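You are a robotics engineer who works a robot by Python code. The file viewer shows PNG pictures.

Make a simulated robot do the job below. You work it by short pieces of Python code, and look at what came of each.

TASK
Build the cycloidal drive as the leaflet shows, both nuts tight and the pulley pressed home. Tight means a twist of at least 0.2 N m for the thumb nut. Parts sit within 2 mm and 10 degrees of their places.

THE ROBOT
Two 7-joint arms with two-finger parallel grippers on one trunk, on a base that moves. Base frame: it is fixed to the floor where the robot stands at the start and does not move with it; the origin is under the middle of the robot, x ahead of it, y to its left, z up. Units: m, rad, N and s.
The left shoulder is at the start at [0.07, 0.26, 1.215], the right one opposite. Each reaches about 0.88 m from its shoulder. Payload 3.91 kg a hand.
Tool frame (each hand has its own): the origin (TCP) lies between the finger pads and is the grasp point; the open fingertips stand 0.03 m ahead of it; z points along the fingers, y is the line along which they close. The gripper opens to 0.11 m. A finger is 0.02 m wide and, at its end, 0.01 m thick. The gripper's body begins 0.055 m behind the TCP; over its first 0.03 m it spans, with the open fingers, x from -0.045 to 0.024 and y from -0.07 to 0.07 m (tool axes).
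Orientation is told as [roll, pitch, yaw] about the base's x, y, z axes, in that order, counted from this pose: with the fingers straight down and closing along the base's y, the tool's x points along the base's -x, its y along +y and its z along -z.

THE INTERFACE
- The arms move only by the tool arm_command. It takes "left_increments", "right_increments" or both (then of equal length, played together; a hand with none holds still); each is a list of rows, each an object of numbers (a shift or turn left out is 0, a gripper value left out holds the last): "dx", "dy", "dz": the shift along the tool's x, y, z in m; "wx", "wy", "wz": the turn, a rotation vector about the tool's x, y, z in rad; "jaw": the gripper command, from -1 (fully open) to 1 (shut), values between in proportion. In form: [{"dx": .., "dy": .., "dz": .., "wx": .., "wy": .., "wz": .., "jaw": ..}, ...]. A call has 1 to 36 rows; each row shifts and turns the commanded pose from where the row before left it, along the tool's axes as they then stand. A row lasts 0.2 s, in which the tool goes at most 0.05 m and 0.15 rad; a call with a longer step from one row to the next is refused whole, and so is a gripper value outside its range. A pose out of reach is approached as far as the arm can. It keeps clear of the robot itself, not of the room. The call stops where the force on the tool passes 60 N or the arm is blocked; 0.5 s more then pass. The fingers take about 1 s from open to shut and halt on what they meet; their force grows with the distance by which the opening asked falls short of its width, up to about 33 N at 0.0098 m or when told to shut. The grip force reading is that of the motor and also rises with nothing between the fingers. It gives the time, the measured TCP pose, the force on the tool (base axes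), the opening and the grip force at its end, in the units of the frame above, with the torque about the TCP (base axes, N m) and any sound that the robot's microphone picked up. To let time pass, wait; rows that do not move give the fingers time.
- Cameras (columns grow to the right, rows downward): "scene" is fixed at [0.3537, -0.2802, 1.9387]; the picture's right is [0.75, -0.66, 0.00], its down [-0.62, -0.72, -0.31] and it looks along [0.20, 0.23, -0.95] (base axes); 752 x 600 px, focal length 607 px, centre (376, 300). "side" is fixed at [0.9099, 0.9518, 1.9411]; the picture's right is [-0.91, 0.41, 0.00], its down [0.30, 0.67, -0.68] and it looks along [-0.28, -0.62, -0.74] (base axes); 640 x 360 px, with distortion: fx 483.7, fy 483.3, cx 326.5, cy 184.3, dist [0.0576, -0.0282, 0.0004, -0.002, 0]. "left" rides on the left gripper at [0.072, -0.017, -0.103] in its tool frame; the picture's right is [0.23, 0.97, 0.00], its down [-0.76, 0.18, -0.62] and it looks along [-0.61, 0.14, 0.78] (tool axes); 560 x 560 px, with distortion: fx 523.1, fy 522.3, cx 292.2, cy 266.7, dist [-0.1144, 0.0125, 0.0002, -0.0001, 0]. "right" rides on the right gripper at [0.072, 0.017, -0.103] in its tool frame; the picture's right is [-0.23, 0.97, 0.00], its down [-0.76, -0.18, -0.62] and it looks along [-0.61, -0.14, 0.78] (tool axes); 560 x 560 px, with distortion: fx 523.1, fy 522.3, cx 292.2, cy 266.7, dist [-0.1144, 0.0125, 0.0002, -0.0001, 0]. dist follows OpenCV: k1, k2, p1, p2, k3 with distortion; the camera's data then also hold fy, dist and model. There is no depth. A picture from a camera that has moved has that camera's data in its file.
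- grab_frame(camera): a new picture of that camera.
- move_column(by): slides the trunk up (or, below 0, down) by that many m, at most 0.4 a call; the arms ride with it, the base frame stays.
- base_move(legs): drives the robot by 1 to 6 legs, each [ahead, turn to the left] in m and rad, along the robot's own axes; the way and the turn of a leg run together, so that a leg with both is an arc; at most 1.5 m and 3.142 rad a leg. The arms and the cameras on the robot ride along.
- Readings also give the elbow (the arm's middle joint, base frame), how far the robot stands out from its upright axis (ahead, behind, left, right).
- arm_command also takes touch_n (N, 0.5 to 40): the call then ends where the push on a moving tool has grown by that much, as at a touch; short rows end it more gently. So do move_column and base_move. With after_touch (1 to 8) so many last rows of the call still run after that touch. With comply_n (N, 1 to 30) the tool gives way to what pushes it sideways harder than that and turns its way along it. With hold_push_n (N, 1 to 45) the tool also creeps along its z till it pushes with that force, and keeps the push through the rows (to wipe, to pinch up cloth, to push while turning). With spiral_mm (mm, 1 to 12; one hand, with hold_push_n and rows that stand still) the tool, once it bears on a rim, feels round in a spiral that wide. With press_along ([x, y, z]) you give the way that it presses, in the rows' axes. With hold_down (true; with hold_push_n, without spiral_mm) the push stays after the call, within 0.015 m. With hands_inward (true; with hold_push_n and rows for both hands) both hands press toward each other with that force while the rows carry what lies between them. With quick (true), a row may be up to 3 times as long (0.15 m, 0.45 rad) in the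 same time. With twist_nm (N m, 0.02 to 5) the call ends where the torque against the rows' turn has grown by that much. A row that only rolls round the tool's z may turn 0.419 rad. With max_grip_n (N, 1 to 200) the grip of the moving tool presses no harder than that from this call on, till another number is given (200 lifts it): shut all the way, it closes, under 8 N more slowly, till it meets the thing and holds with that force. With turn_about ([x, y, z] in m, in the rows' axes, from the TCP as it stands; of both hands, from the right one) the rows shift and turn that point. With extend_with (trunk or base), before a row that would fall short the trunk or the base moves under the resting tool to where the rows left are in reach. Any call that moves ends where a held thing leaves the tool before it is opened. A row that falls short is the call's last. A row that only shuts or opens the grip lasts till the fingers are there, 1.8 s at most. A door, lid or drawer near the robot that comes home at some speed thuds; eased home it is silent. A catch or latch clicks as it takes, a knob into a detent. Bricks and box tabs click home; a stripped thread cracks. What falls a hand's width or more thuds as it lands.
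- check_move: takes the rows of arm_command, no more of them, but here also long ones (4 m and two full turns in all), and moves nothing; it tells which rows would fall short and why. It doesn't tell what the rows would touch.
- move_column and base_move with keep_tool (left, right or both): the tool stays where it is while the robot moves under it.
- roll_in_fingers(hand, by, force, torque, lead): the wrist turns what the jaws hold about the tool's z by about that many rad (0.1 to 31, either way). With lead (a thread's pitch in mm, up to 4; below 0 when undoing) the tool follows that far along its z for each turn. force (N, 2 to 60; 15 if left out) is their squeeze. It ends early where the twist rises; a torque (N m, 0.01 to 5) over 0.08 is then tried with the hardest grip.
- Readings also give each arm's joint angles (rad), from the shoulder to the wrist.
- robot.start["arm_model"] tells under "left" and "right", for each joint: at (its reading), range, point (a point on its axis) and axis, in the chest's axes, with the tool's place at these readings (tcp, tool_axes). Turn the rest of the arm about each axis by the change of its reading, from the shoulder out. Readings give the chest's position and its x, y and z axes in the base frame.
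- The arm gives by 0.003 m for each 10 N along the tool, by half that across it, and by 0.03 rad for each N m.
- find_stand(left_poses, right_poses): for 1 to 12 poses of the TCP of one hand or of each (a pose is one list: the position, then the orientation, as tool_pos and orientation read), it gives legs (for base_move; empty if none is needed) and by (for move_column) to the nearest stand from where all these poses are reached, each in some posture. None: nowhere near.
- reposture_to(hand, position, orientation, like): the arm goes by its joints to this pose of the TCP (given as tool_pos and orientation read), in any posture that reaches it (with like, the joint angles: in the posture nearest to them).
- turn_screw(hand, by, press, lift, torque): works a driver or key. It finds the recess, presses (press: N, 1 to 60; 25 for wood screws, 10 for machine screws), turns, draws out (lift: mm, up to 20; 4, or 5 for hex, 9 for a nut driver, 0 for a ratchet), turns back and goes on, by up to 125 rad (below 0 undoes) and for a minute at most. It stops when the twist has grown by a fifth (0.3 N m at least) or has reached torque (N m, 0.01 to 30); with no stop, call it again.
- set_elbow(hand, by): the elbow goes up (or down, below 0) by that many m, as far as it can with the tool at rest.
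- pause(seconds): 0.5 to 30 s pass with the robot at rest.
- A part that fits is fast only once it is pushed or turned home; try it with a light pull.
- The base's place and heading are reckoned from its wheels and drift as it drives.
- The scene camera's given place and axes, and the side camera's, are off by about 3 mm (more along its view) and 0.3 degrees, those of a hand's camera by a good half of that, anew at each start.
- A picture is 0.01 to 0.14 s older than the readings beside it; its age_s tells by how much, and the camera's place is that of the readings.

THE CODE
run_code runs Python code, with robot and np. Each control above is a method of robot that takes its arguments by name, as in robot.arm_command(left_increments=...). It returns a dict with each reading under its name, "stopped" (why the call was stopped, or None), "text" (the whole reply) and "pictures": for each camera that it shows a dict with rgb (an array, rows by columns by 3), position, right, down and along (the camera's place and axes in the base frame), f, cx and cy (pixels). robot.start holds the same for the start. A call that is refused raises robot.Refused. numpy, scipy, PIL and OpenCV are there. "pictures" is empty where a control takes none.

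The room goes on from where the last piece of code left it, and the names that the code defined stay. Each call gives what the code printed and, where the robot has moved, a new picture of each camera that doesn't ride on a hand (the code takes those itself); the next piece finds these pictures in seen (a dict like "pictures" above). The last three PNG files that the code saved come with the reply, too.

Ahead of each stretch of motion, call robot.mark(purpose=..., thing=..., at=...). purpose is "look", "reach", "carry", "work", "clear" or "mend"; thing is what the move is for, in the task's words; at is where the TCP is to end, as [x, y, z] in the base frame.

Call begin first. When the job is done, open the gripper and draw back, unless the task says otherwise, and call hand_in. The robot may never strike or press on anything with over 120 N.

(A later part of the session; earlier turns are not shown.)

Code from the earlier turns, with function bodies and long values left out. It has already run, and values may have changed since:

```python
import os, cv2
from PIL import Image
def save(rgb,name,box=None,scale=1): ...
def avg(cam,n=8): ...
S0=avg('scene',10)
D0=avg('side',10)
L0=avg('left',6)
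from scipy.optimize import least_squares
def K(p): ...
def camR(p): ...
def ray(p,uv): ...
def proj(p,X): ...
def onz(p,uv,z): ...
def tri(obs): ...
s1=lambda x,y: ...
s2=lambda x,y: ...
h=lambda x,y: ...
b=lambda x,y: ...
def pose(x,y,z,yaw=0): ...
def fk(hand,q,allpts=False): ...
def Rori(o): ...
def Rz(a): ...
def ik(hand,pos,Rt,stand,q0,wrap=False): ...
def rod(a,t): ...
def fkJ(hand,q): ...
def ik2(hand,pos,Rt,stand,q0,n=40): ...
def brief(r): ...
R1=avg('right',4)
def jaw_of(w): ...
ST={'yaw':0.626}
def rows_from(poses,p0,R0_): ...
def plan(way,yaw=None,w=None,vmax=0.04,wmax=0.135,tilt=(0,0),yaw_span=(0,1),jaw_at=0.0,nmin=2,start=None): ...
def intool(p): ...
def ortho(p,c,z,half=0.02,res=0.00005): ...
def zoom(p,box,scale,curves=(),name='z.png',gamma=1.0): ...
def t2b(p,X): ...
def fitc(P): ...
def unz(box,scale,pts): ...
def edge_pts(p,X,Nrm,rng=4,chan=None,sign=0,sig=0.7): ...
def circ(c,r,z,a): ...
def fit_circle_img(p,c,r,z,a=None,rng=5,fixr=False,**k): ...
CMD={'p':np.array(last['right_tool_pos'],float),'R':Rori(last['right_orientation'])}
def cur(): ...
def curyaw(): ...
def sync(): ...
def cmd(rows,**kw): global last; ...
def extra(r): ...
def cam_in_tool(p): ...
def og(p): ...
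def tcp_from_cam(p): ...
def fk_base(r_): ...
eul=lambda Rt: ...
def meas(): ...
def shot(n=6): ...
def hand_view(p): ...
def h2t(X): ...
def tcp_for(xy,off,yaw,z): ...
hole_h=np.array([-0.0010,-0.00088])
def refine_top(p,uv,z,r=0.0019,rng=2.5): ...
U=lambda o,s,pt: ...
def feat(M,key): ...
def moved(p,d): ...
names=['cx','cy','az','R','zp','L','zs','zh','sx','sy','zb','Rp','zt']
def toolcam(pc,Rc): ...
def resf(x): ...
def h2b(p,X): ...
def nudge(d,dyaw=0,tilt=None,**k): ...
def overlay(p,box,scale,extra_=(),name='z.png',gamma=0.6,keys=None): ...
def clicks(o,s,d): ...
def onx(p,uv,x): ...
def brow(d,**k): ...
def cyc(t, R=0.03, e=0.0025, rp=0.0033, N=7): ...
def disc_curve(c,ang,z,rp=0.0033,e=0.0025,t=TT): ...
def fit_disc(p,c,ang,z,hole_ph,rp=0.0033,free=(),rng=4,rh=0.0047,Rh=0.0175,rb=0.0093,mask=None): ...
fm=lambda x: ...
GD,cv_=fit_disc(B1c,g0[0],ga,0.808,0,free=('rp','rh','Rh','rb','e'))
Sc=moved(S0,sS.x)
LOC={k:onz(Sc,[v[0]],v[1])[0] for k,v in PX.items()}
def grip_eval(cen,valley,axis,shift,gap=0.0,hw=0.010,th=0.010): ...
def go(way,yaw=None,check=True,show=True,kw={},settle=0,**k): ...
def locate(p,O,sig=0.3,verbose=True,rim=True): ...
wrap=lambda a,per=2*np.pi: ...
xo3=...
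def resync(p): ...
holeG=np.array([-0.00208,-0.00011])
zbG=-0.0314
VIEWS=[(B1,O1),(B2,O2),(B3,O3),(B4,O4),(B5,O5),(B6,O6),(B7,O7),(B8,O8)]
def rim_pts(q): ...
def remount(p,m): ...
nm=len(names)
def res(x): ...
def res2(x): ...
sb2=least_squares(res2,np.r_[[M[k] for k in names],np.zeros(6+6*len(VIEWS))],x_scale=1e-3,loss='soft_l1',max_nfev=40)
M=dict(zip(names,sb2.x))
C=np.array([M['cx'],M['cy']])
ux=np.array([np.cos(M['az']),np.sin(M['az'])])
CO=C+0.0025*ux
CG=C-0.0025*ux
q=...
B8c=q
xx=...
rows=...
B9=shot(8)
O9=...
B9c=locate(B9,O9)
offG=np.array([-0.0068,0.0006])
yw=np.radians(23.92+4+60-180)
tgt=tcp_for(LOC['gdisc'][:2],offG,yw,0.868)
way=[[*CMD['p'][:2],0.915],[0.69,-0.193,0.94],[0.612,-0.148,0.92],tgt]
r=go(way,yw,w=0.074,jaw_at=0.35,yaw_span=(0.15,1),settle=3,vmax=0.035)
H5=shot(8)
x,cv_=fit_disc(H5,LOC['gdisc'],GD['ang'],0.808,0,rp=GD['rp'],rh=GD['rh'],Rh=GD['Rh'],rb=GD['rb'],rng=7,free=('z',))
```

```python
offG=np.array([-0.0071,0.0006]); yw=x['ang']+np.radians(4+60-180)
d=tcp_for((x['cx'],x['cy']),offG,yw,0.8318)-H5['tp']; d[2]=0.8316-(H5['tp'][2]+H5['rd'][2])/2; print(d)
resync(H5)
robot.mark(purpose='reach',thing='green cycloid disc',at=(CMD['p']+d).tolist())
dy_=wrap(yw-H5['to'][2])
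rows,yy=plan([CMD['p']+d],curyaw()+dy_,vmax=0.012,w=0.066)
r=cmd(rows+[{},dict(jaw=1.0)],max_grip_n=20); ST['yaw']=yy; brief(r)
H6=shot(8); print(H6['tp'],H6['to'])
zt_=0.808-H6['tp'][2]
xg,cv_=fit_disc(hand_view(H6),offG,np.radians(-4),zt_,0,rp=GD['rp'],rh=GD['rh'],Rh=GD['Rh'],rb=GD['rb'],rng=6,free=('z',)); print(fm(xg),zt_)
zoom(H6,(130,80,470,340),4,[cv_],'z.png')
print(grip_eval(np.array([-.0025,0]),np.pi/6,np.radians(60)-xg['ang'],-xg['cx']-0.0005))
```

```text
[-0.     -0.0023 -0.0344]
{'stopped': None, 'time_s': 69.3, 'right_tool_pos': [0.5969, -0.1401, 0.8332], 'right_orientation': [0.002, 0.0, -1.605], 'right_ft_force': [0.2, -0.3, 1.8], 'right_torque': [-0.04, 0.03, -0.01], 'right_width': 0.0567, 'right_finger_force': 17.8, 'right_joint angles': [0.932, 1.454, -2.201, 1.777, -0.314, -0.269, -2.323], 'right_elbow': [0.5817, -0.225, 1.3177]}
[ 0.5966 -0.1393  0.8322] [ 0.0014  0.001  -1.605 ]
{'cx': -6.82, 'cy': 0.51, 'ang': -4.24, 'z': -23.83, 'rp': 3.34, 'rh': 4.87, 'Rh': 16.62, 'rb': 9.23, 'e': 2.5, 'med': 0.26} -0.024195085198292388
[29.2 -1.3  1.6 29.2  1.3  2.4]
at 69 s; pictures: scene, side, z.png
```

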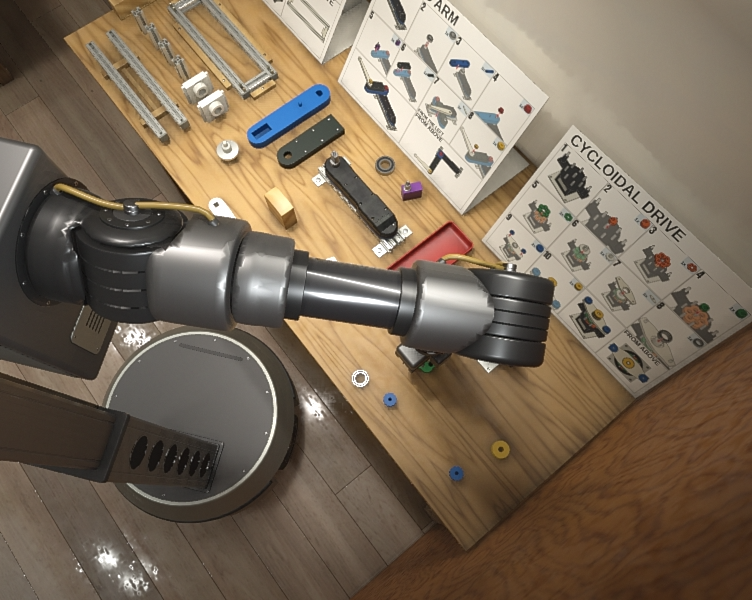

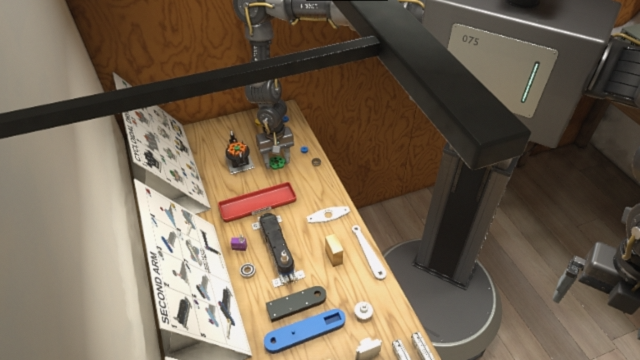

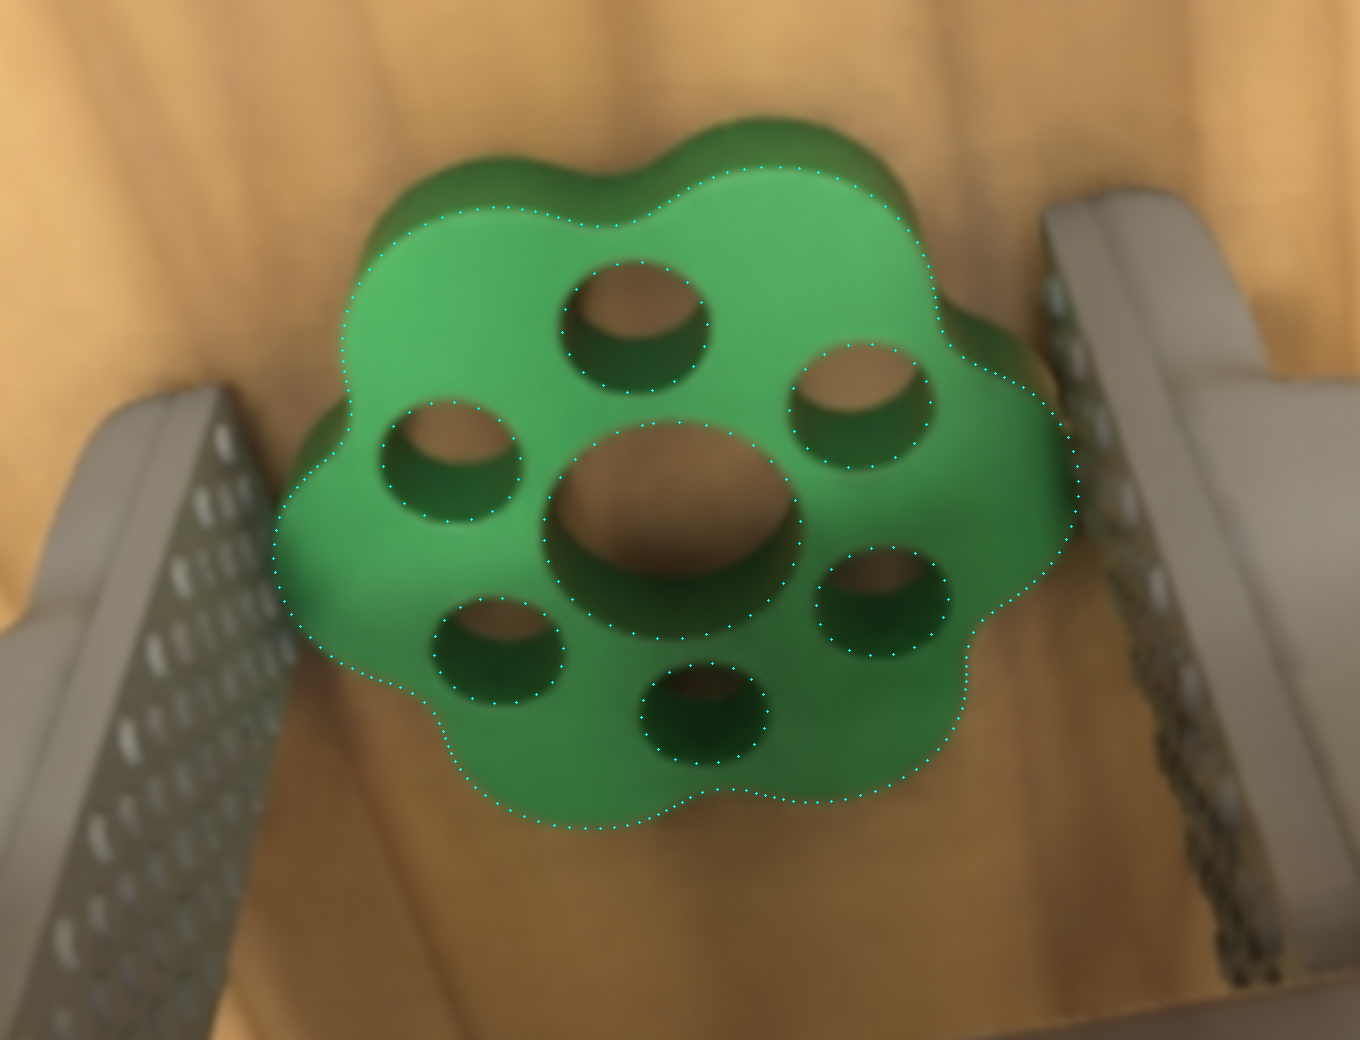

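```python
BIAS=np.array([0.0008,0.0])
offG=np.array([xg['cx'],xg['cy']]); yw=M['az']+np.radians(150)-xg['ang']-np.pi
tgt=tcp_for(CG,offG+BIAS,yw,0.913)
way=[[*CMD['p'][:2],0.885],[0.635,-0.16,0.937],[tgt[0]-0.008,tgt[1]+0.003,0.938],tgt]
robot.mark(purpose='carry',thing='green cycloid disc',at=tgt.tolist())
r=go(way,yw,settle=3,vmax=0.032,yaw_span=(0.1,0.9))
B10=shot(8); print(B10['tp'],B10['to'])
xg2,cv_=fit_disc(hand_view(B10),offG,xg['ang'],xg['z'],0,rp=GD['rp'],rh=GD['rh'],Rh=GD['Rh'],rb=GD['rb'],rng=3,free=('z',)); print(fm(xg2))
overlay(B10,(110,0,490,330),3.6,[cv_])
```

```text
{'stopped': None, 'time_s': 72.0, 'right_tool_pos': [0.7107, -0.195, 0.9138], 'right_orientation': [0.002, -0.001, -2.051], 'right_ft_force': [-0.4, -0.3, 0.0], 'right_torque': [0.0, -0.03, -0.02], 'right_width': 0.0567, 'right_finger_force': 18.0, 'right_joint angles': [1.065, 1.583, -1.908, 1.527, -0.726, 0.037, -2.075], 'right_elbow': [0.5597, -0.2483, 1.3528]}
err mm [-0.86 -1.06  0.8 ] rows 13
[ 0.7117 -0.1944  0.914 ] [ 0.0006  0.0017 -2.0503]
{'cx': -6.85, 'cy': 0.45, 'ang': -4.25, 'z': -23.87, 'rp': 3.34, 'rh': 4.87, 'Rh': 16.62, 'rb': 9.23, 'e': 2.5, 'med': 0.36}
at 72 s; pictures: scene, side, z.png
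```

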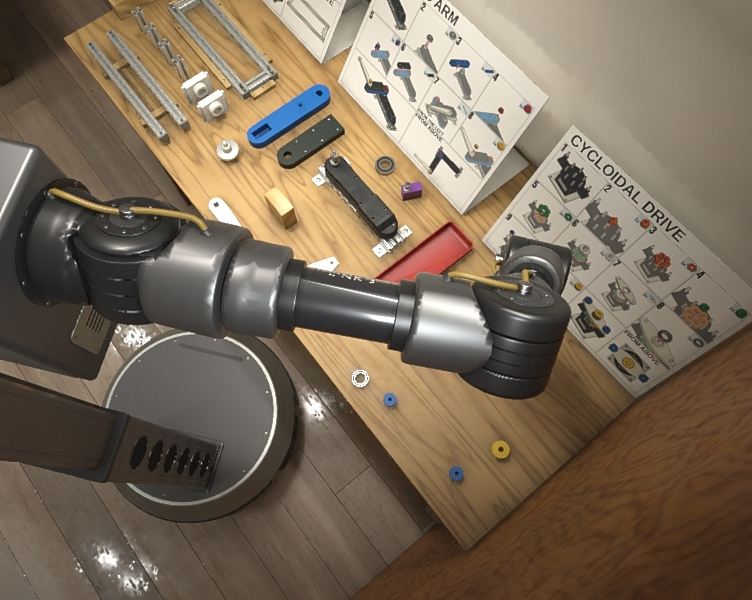

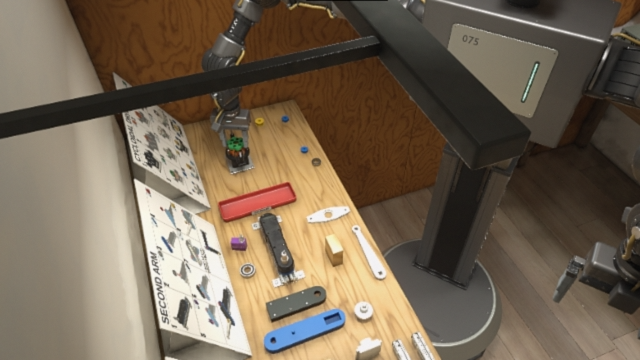

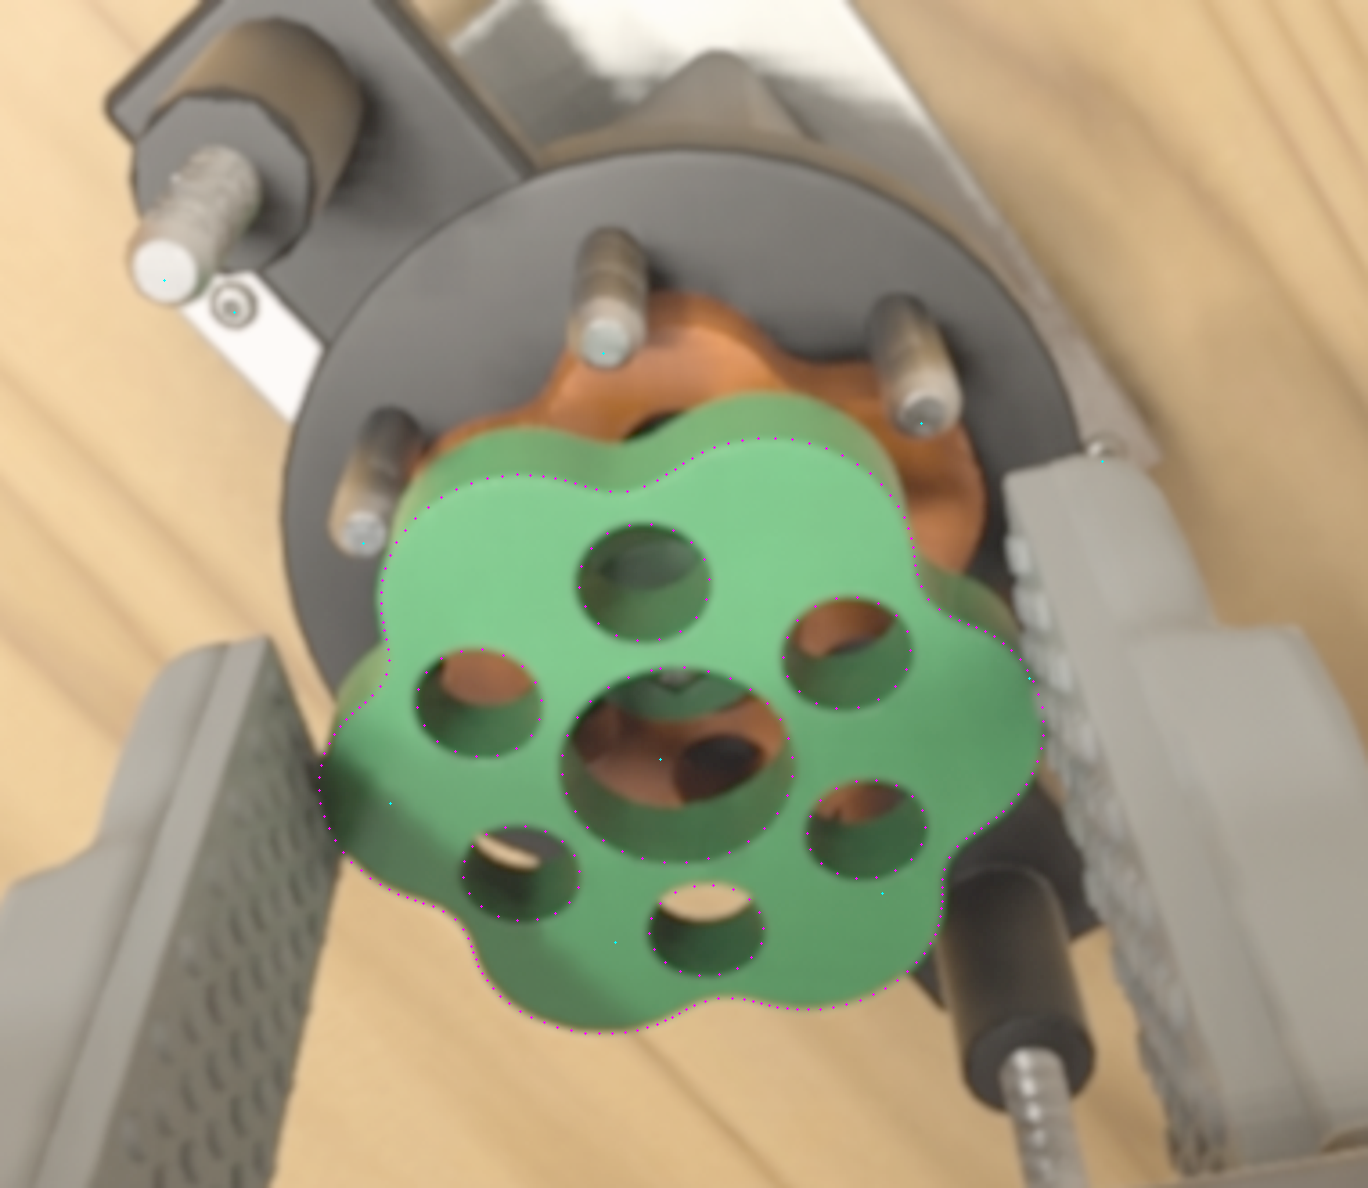

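```python
O10=clicks((110,0),3.6,{('pin',3):(606,342),('pin',4):(364,532),('pin',2):(925,415),('stud',-1):(165,269),('scr',-1,-1):(233,305),('sh',-1):(220,183)})
B10c=locate(B10,O10); offG=np.array([xg2['cx'],xg2['cy']])
err=h2b(B10c,[*(offG+BIAS),xg2['z']-0.008])[0]-[*CG,0]; ea=wrap(B10c['to'][2]+np.pi+xg2['ang']-M['az']-np.radians(150)); print(err*1e3,np.degrees(ea))
if np.linalg.norm(err[:2])<0.003:
    robot.mark(purpose='carry',thing='green cycloid disc',at=[*(CMD['p'][:2]-err[:2]),0.893])
    n=int(np.ceil((err[2]-0.006-0.8655)/0.0015))
    rows=[brow([-err[0],-err[1],-0.003],wz=float(ea)),brow([0,0,-0.003])]+[brow([0,0,-0.0015])]*n+[brow([0,0,-0.001])]*7
    r=cmd(rows,touch_n=6); brief(r)
    B11=shot(8); print(B11['tp'],B11['to'])
    xg3,cv_=fit_disc(hand_view(B11),offG,xg['ang'],xg['z'],0,rp=GD['rp'],rh=GD['rh'],Rh=GD['Rh'],rb=GD['rb'],rng=3,free=('z',)); print(fm(xg3))
    overlay(B11,(110,0,490,330),3.6)
```

```text
d [-0.7052 -0.4243 -0.1692 -1.7732  0.1408  0.3028] res [-0.2  0.3 -0.   0.8 -0.  -0.3 -0.  -0.1  0.4 -0.   0.3 -0.1] rim 43 
tcp [ 710.9656 -194.8266  913.7948] [ 0.0013  0.     -2.05  ] cmd [ 711.5643 -193.9379  913.    ] [-0.     -0.     -2.0542]
[ -0.5026  -0.9735 881.9272] 0.23248652896025654
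{'stopped': None, 'time_s': 75.5, 'right_tool_pos': [0.7126, -0.1933, 0.8942], 'right_orientation': [0.001, 0.001, -2.06], 'right_ft_force': [0.2, -0.3, 5.4], 'right_torque': [-0.01, 0.1, 0.0], 'right_width': 0.0567, 'right_finger_force': 18.3, 'right_joint angles': [1.019, 1.534, -1.936, 1.478, -0.654, 0.054, -2.051], 'right_elbow': [0.5688, -0.236, 1.345]}
[ 0.7117 -0.1937  0.8931] [-0.0003 -0.0004 -2.0603]
{'cx': -6.64, 'cy': 0.43, 'ang': -4.11, 'z': -23.5, 'rp': 3.34, 'rh': 4.87, 'Rh': 16.62, 'rb': 9.23, 'e': 2.5, 'med': 0.26}
at 76 s; pictures: scene, side, z.png
```

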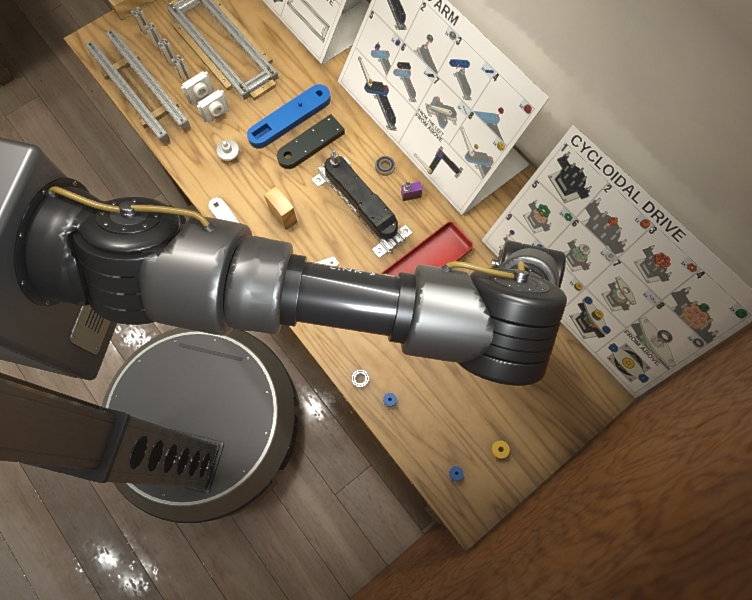

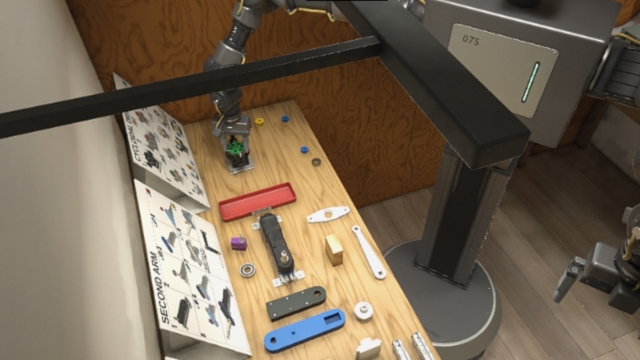

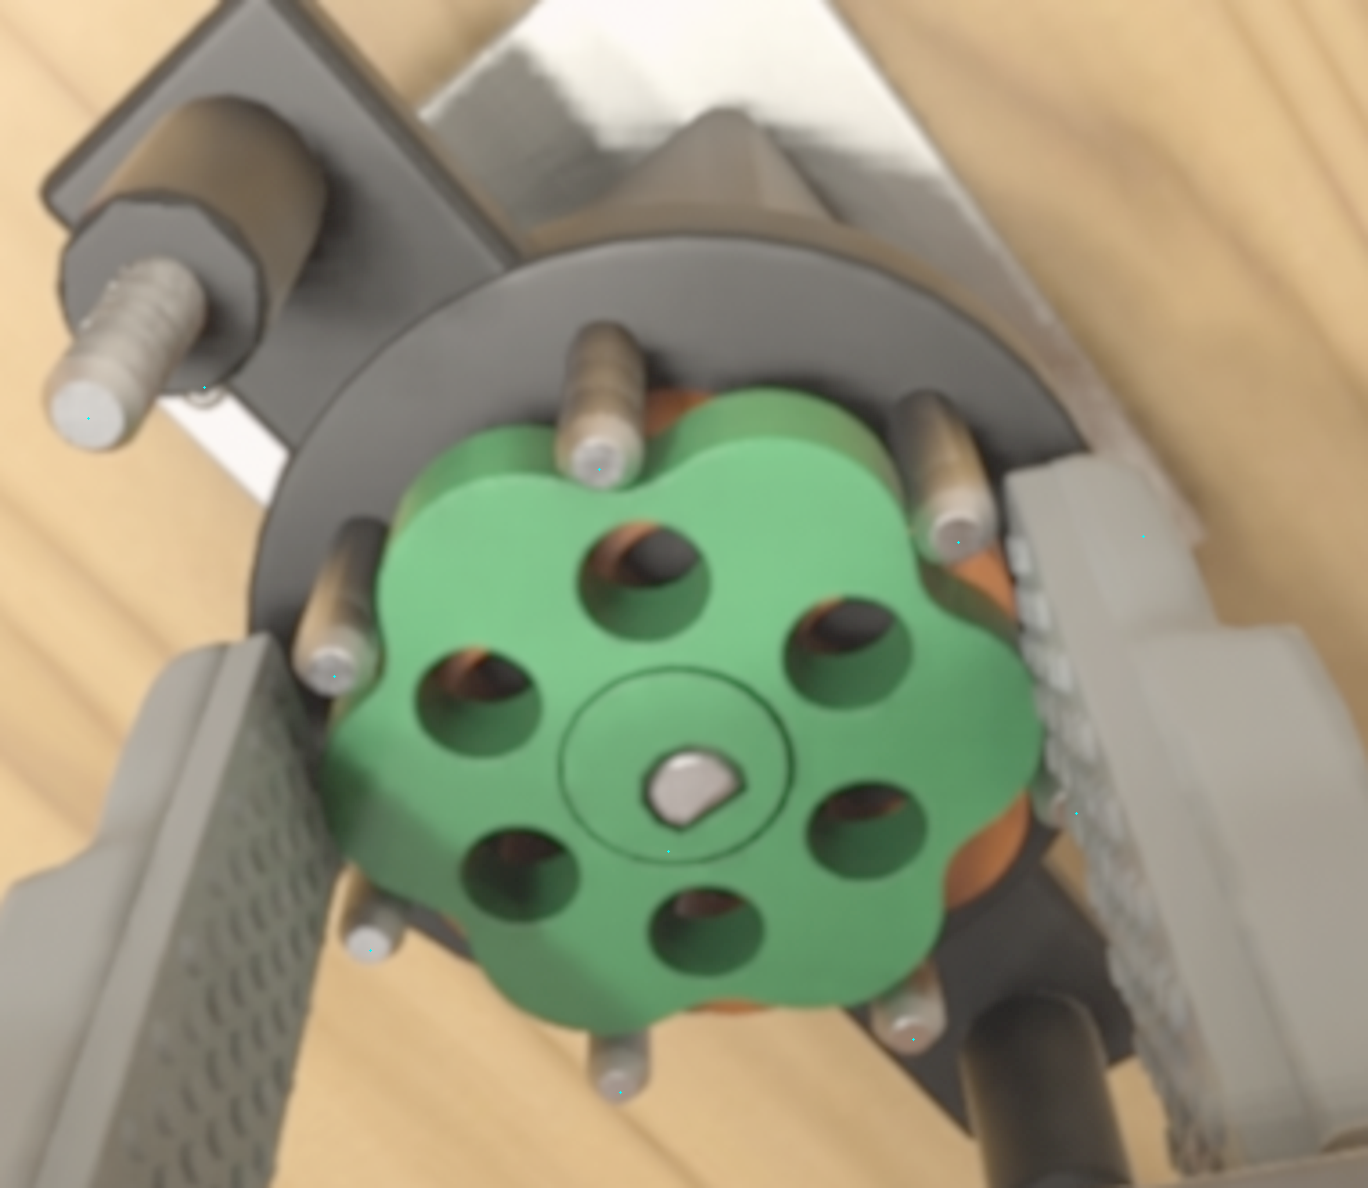

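```python
O11=clicks((110,0),3.6,{('pin',3):(600,462),('pin',4):(331,668),('pin',2):(956,537),('pin',5):(369,944),('pin',6):(618,1086),('pin',0):(912,1033),('stud',-1):(87,414)})
B11c=locate(B11,O11); print(h2b(B11c,[xg3['cx']+.0008,xg3['cy'],xg3['z']-0.008])[0]*1e3,CG)
zoom(L0,(405,40,490,120),12,[],'z.png',gamma=0.6)
zoom(R1,(345,68,410,130),15,[],'z2.png',gamma=0.6)
a1=zoom(D0,(348,295,380,327),20,[],None); a2=zoom(S0,(211,134,243,166),20,[],None)
Image.fromarray(np.hstack([a1,a2])).save('z3.png')
```

```text
d [-0.0844 -0.3092  0.3502  0.5702 -0.3524  0.847 ] res [-0.6  0.2  0.3  0.7  0.1 -0.2 -0.1  0.1  0.1  0.3 -0.4  0.4 -0.  -1. ] rim 31 
tcp [ 711.6443 -193.9681  893.4749] [-0.0003  0.0003 -2.0594] cmd [ 712.0669 -192.9644  889.5   ] [ 0.      0.     -2.0583]
[ 708.5178 -198.9125  861.9778] [ 0.7083 -0.199 ]
at 76 s; pictures: z.png, z2.png, z3.png
```

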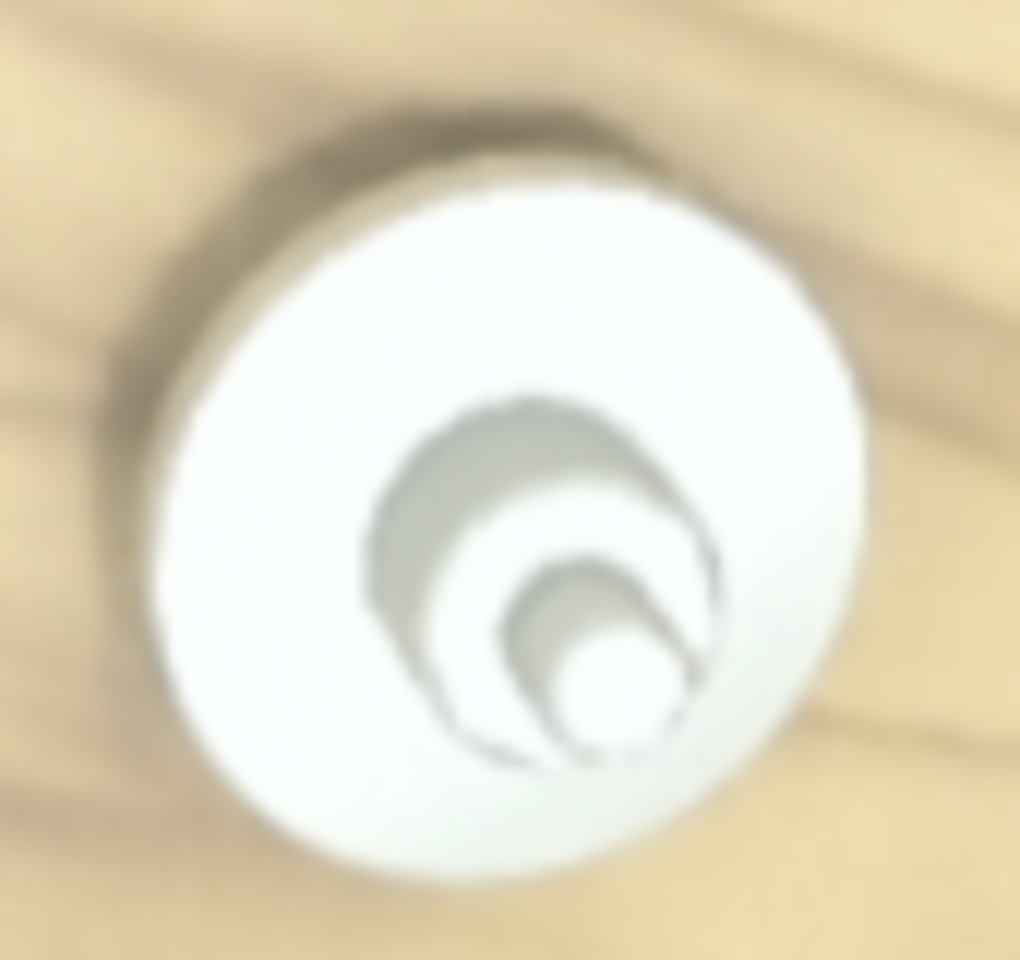

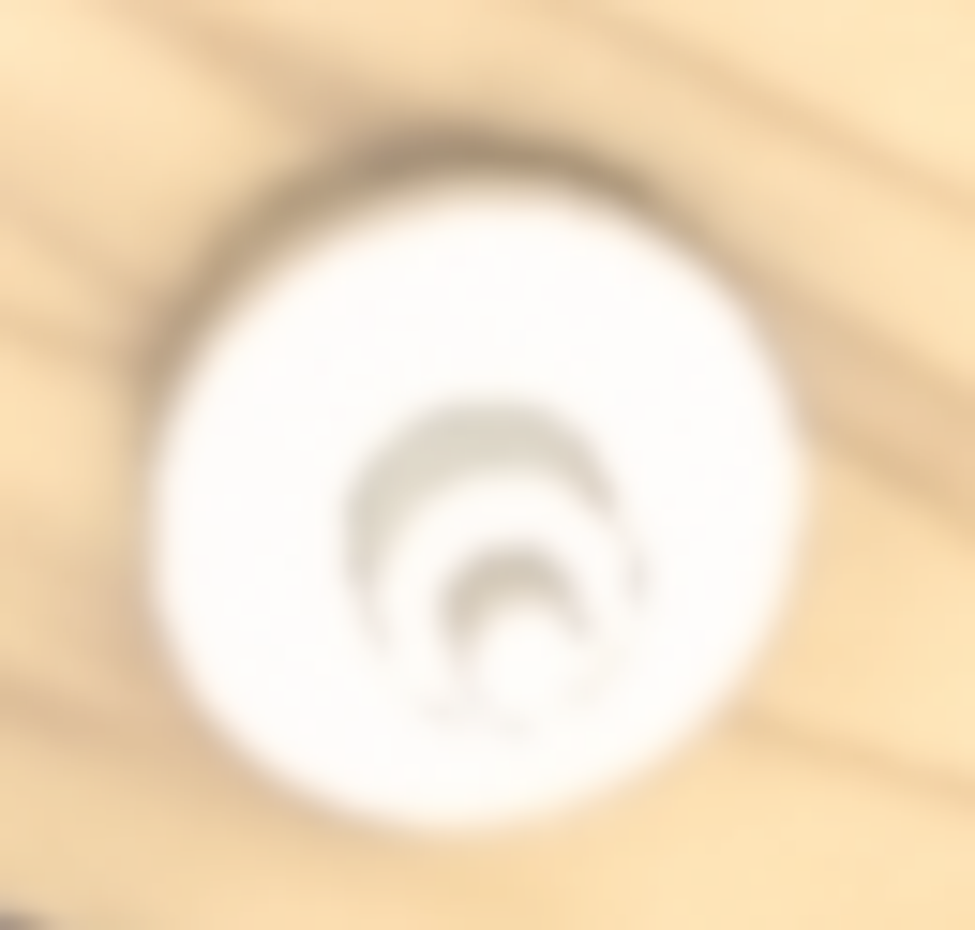

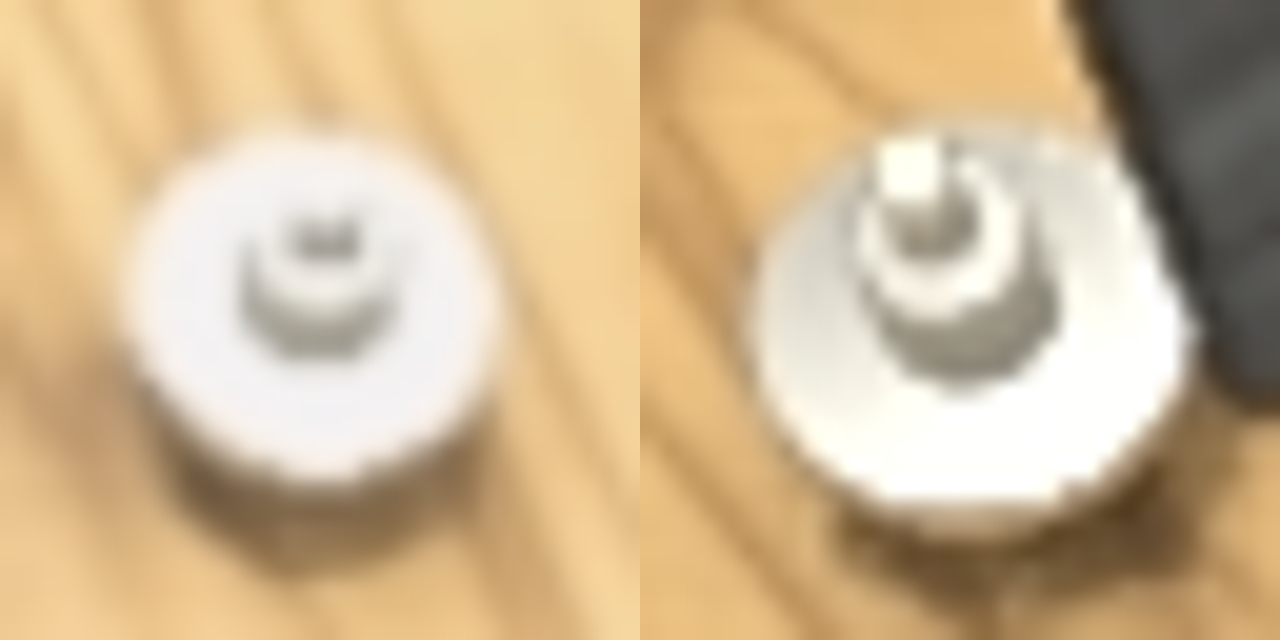

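```python
robot.mark(purpose='clear',thing='green cycloid disc',at=[0.712,-0.193,0.94])
r=cmd([brow([0,0,0.002],jaw=jaw_of(0.064)),{},{}]); print(r['right_width'],r['right_ft_force'],r['right_tool_pos'])
if r['right_width']<0.062: r=cmd([dict(jaw=jaw_of(0.064))]); print(r['right_width'])
CMD['p']=CMD['p']+[0,0,0.0015]
yw=np.radians(-270)
tgt=np.array([0.578,0.457-0.068,0.878])
way=[[*CMD['p'][:2],0.925],[0.70,-0.16,0.955],[0.62,0.06,0.965],[0.58,0.28,0.94],tgt]
robot.mark(purpose='reach',thing='output flange',at=tgt.tolist())
r=go(way,yw,w=0.05,jaw_at=0.2,yaw_span=(0.06,0.95),settle=2,vmax=0.045,wmax=0.148)
H7=shot(10); print(H7['tp'],H7['to'])
save(H7['rgb'],'z.png',(0,0,560,400),2.5)
zoom(H7,(210,150,400,320),7,[],'z2.png',gamma=0.7)
```

```text
0.0633 [0.3, 0.3, 0.4] [0.7131, -0.1934, 0.8939]
{'stopped': None, 'time_s': 81.3, 'right_tool_pos': [0.5796, 0.3877, 0.8775], 'right_orientation': [-0.006, 0.002, 1.574], 'right_ft_force': [0.0, 0.5, 0.0], 'right_torque': [0.0, -0.01, -0.01], 'right_width': 0.0504, 'right_finger_force': 0.0, 'right_joint angles': [1.192, 0.297, -1.808, 1.487, -1.192, -0.335, 1.794], 'right_elbow': [0.6492, 0.1843, 1.2336]}
err mm [ 1.6 -1.3 -0.5] rows 24
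[0.5802 0.3889 0.8777] [-0.0052  0.0015  1.5758]
at 81 s; pictures: scene, side, z.png, z2.png
```

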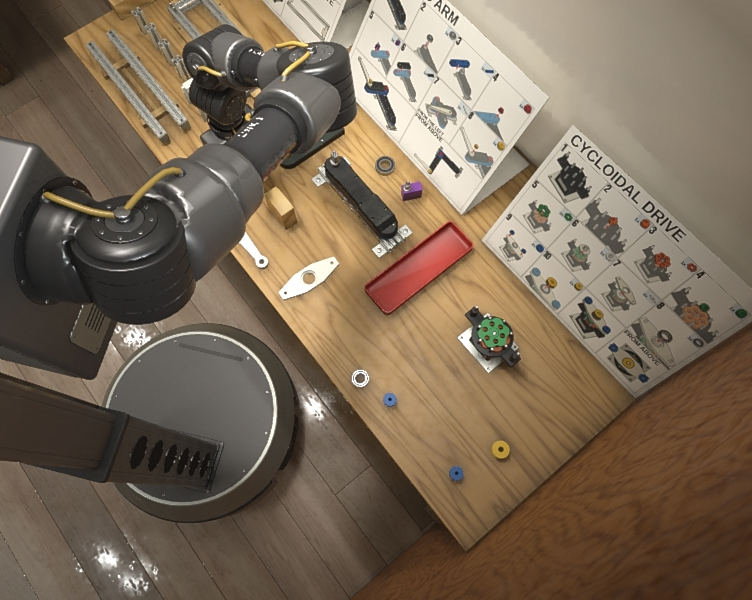

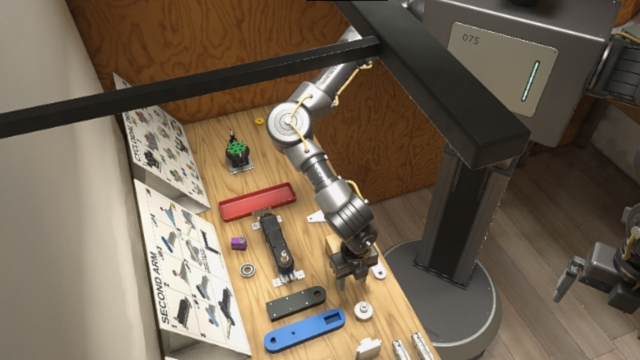

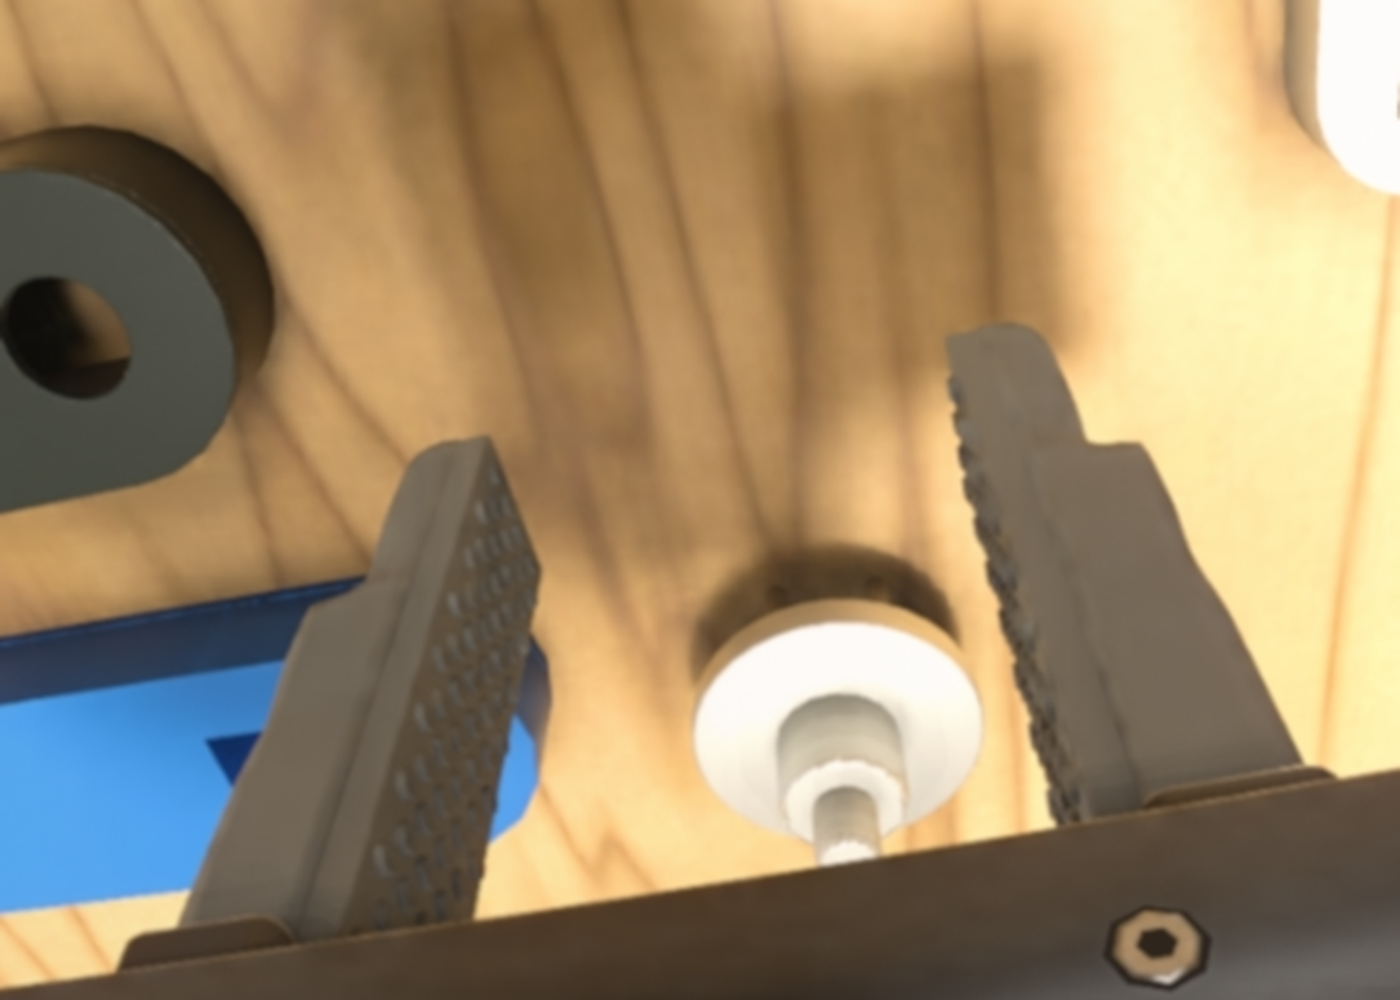

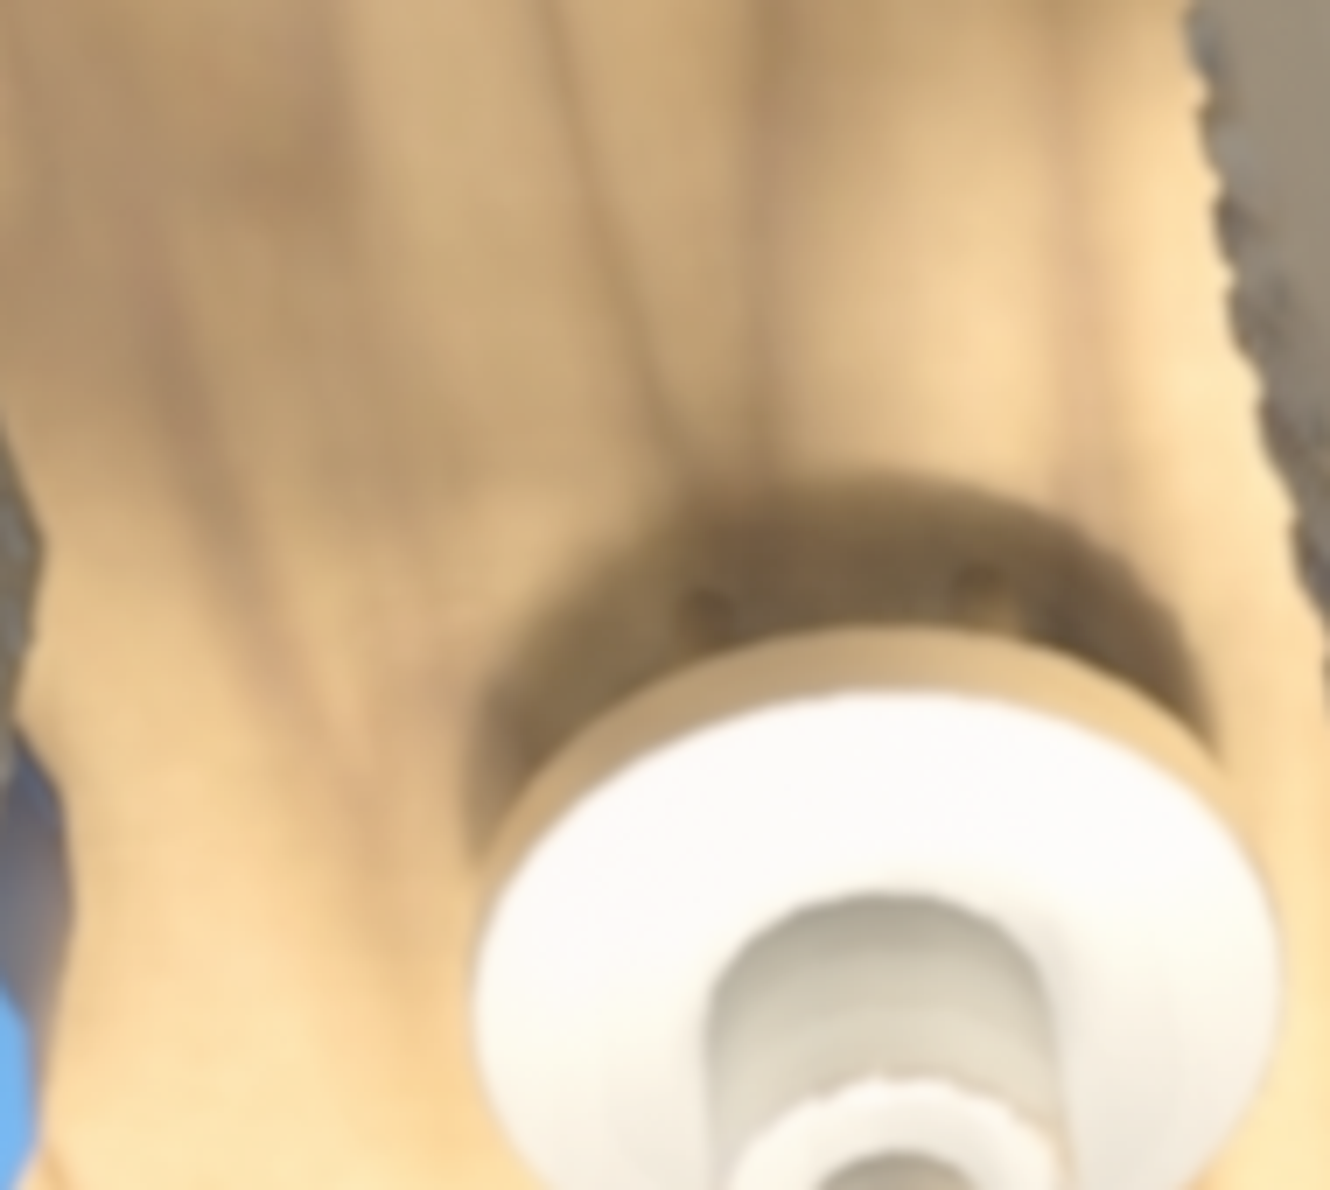

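```python
fr=[robot.grab_frame(camera='right')['pictures']['right']['rgb'].astype(float) for i in range(30)]
F7=np.mean(fr,0); crop=F7[210:265,275:395]
z_=cv2.resize(crop,None,fx=11,fy=11,interpolation=cv2.INTER_CUBIC); z_=np.clip((z_-[45,30,15])*3.2,0,255).astype(np.uint8); Image.fromarray(z_).save('z.png')
for z in (0.818,0.820,0.822):
    c0=onz(H7,[(839/2.5,731/2.5)],z)[0]
    c,rr,sd,e=fit_circle_img(H7,c0,0.0235,z,rng=5,chan=(0,0,1),sign=-1); print(z,c*1e3,rr*1e3,sd)
zoom(H7,(265,205,405,350),8,[e],'z2.png',gamma=1.5)
# scene view of the disc top for triangulation
print(tri([(H7,proj(H7,[[*c,0.822]])[0]),(Sc,U((211,134),20,(965-640,320)))]))
```

```text
0.818 [579.3057 461.0299] 24.0629900678372 0.07793208326537827
0.82 [579.1141 459.2362] 23.76176863679697 0.07534060898480195
0.822 [578.9154 457.4656] 23.467771516667415 0.07659976171737158
(array([0.5763, 0.4527, 0.8254]), [array([ 4.8, -4. ]), array([ 0.5, -1.1])])
at 81 s; pictures: z.png, z2.png
```

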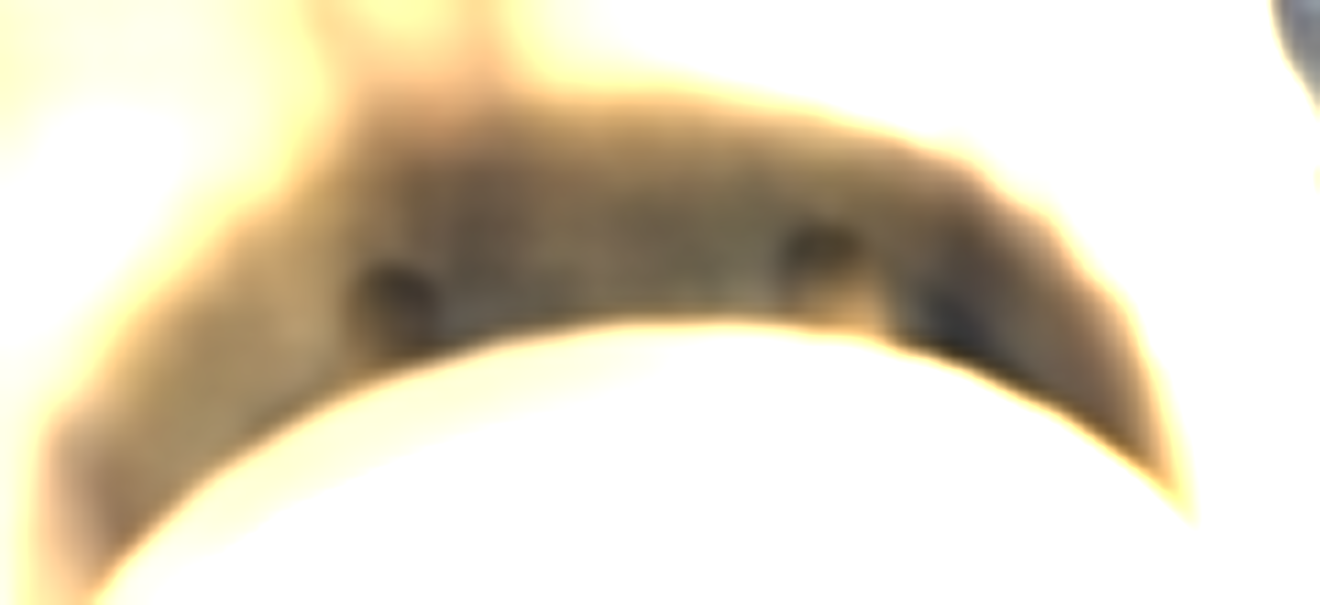

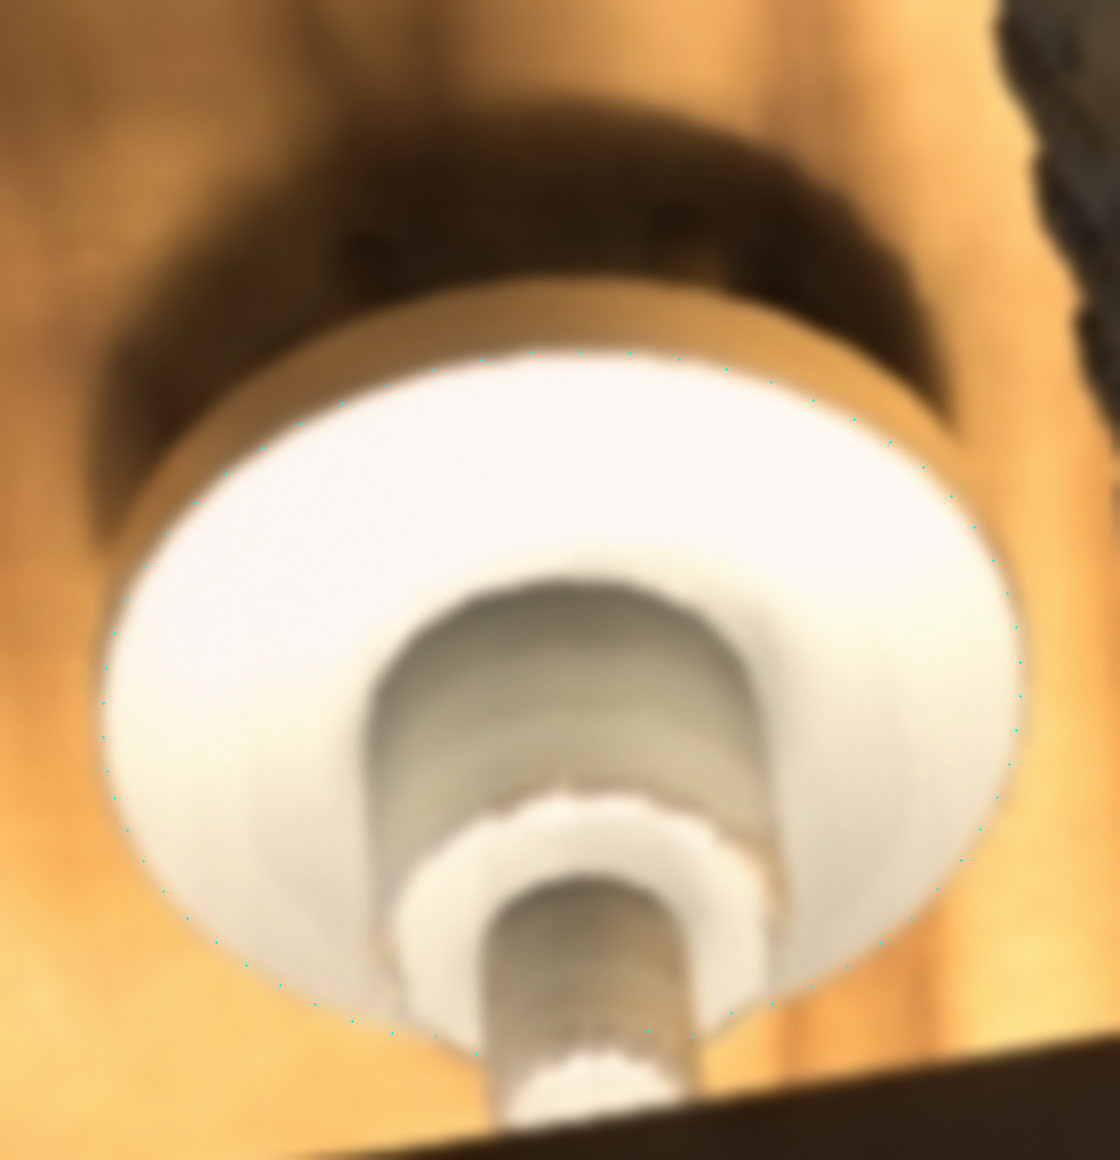

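```python
pp=onz(H7,[U((275,210),11,(394,296)),U((275,210),11,(825,253))],0.800); print(pp,np.linalg.norm(pp[0]-pp[1]))
mid=pp.mean(0)[:2]; dv=(pp[1]-pp[0])[:2]; nv=np.array([-dv[1],dv[0]])/np.linalg.norm(dv); nv*=np.sign(nv[1]); print('centre from pins',mid+nv*0.0166*0.866,np.degrees(np.arctan2(nv[1],nv[0])))
for z,cc in ((0.818,(579.31,461.03)),(0.820,(579.11,459.24)),(0.822,(578.92,457.47))):
    cc=np.array(cc)*1e-3; v=pp[:,:2]-cc; print(z,np.linalg.norm(v,axis=1)*1e3,np.degrees(np.arctan2(v[:,1],v[:,0])))
cF=np.array([0.57911,0.45924]); a=np.arange(0,6.28,.08)
cur_=[proj(H7,circ(cF,r_,z_,a)[0]) for r_,z_ in ((0.0238,0.815),(0.01,0.820),(0.009,0.836),(0.0045,0.836),(0.004,0.848))]
zoom(H7,(265,205,405,350),8,cur_,'z2.png',gamma=1.5)
```

```text
[[0.5854 0.4421 0.8   ]
 [0.5689 0.4437 0.8   ]] 0.016581233525862014
centre from pins [0.5785 0.4572] 84.35812119561841
0.818 [19.8886 20.217 ] [ -72.2584 -121.0921]
0.82 [18.2595 18.5961] [ -69.9485 -123.4131]
0.822 [16.6804 17.0336] [ -67.2498 -126.1593]
at 81 s; pictures: z2.png
```

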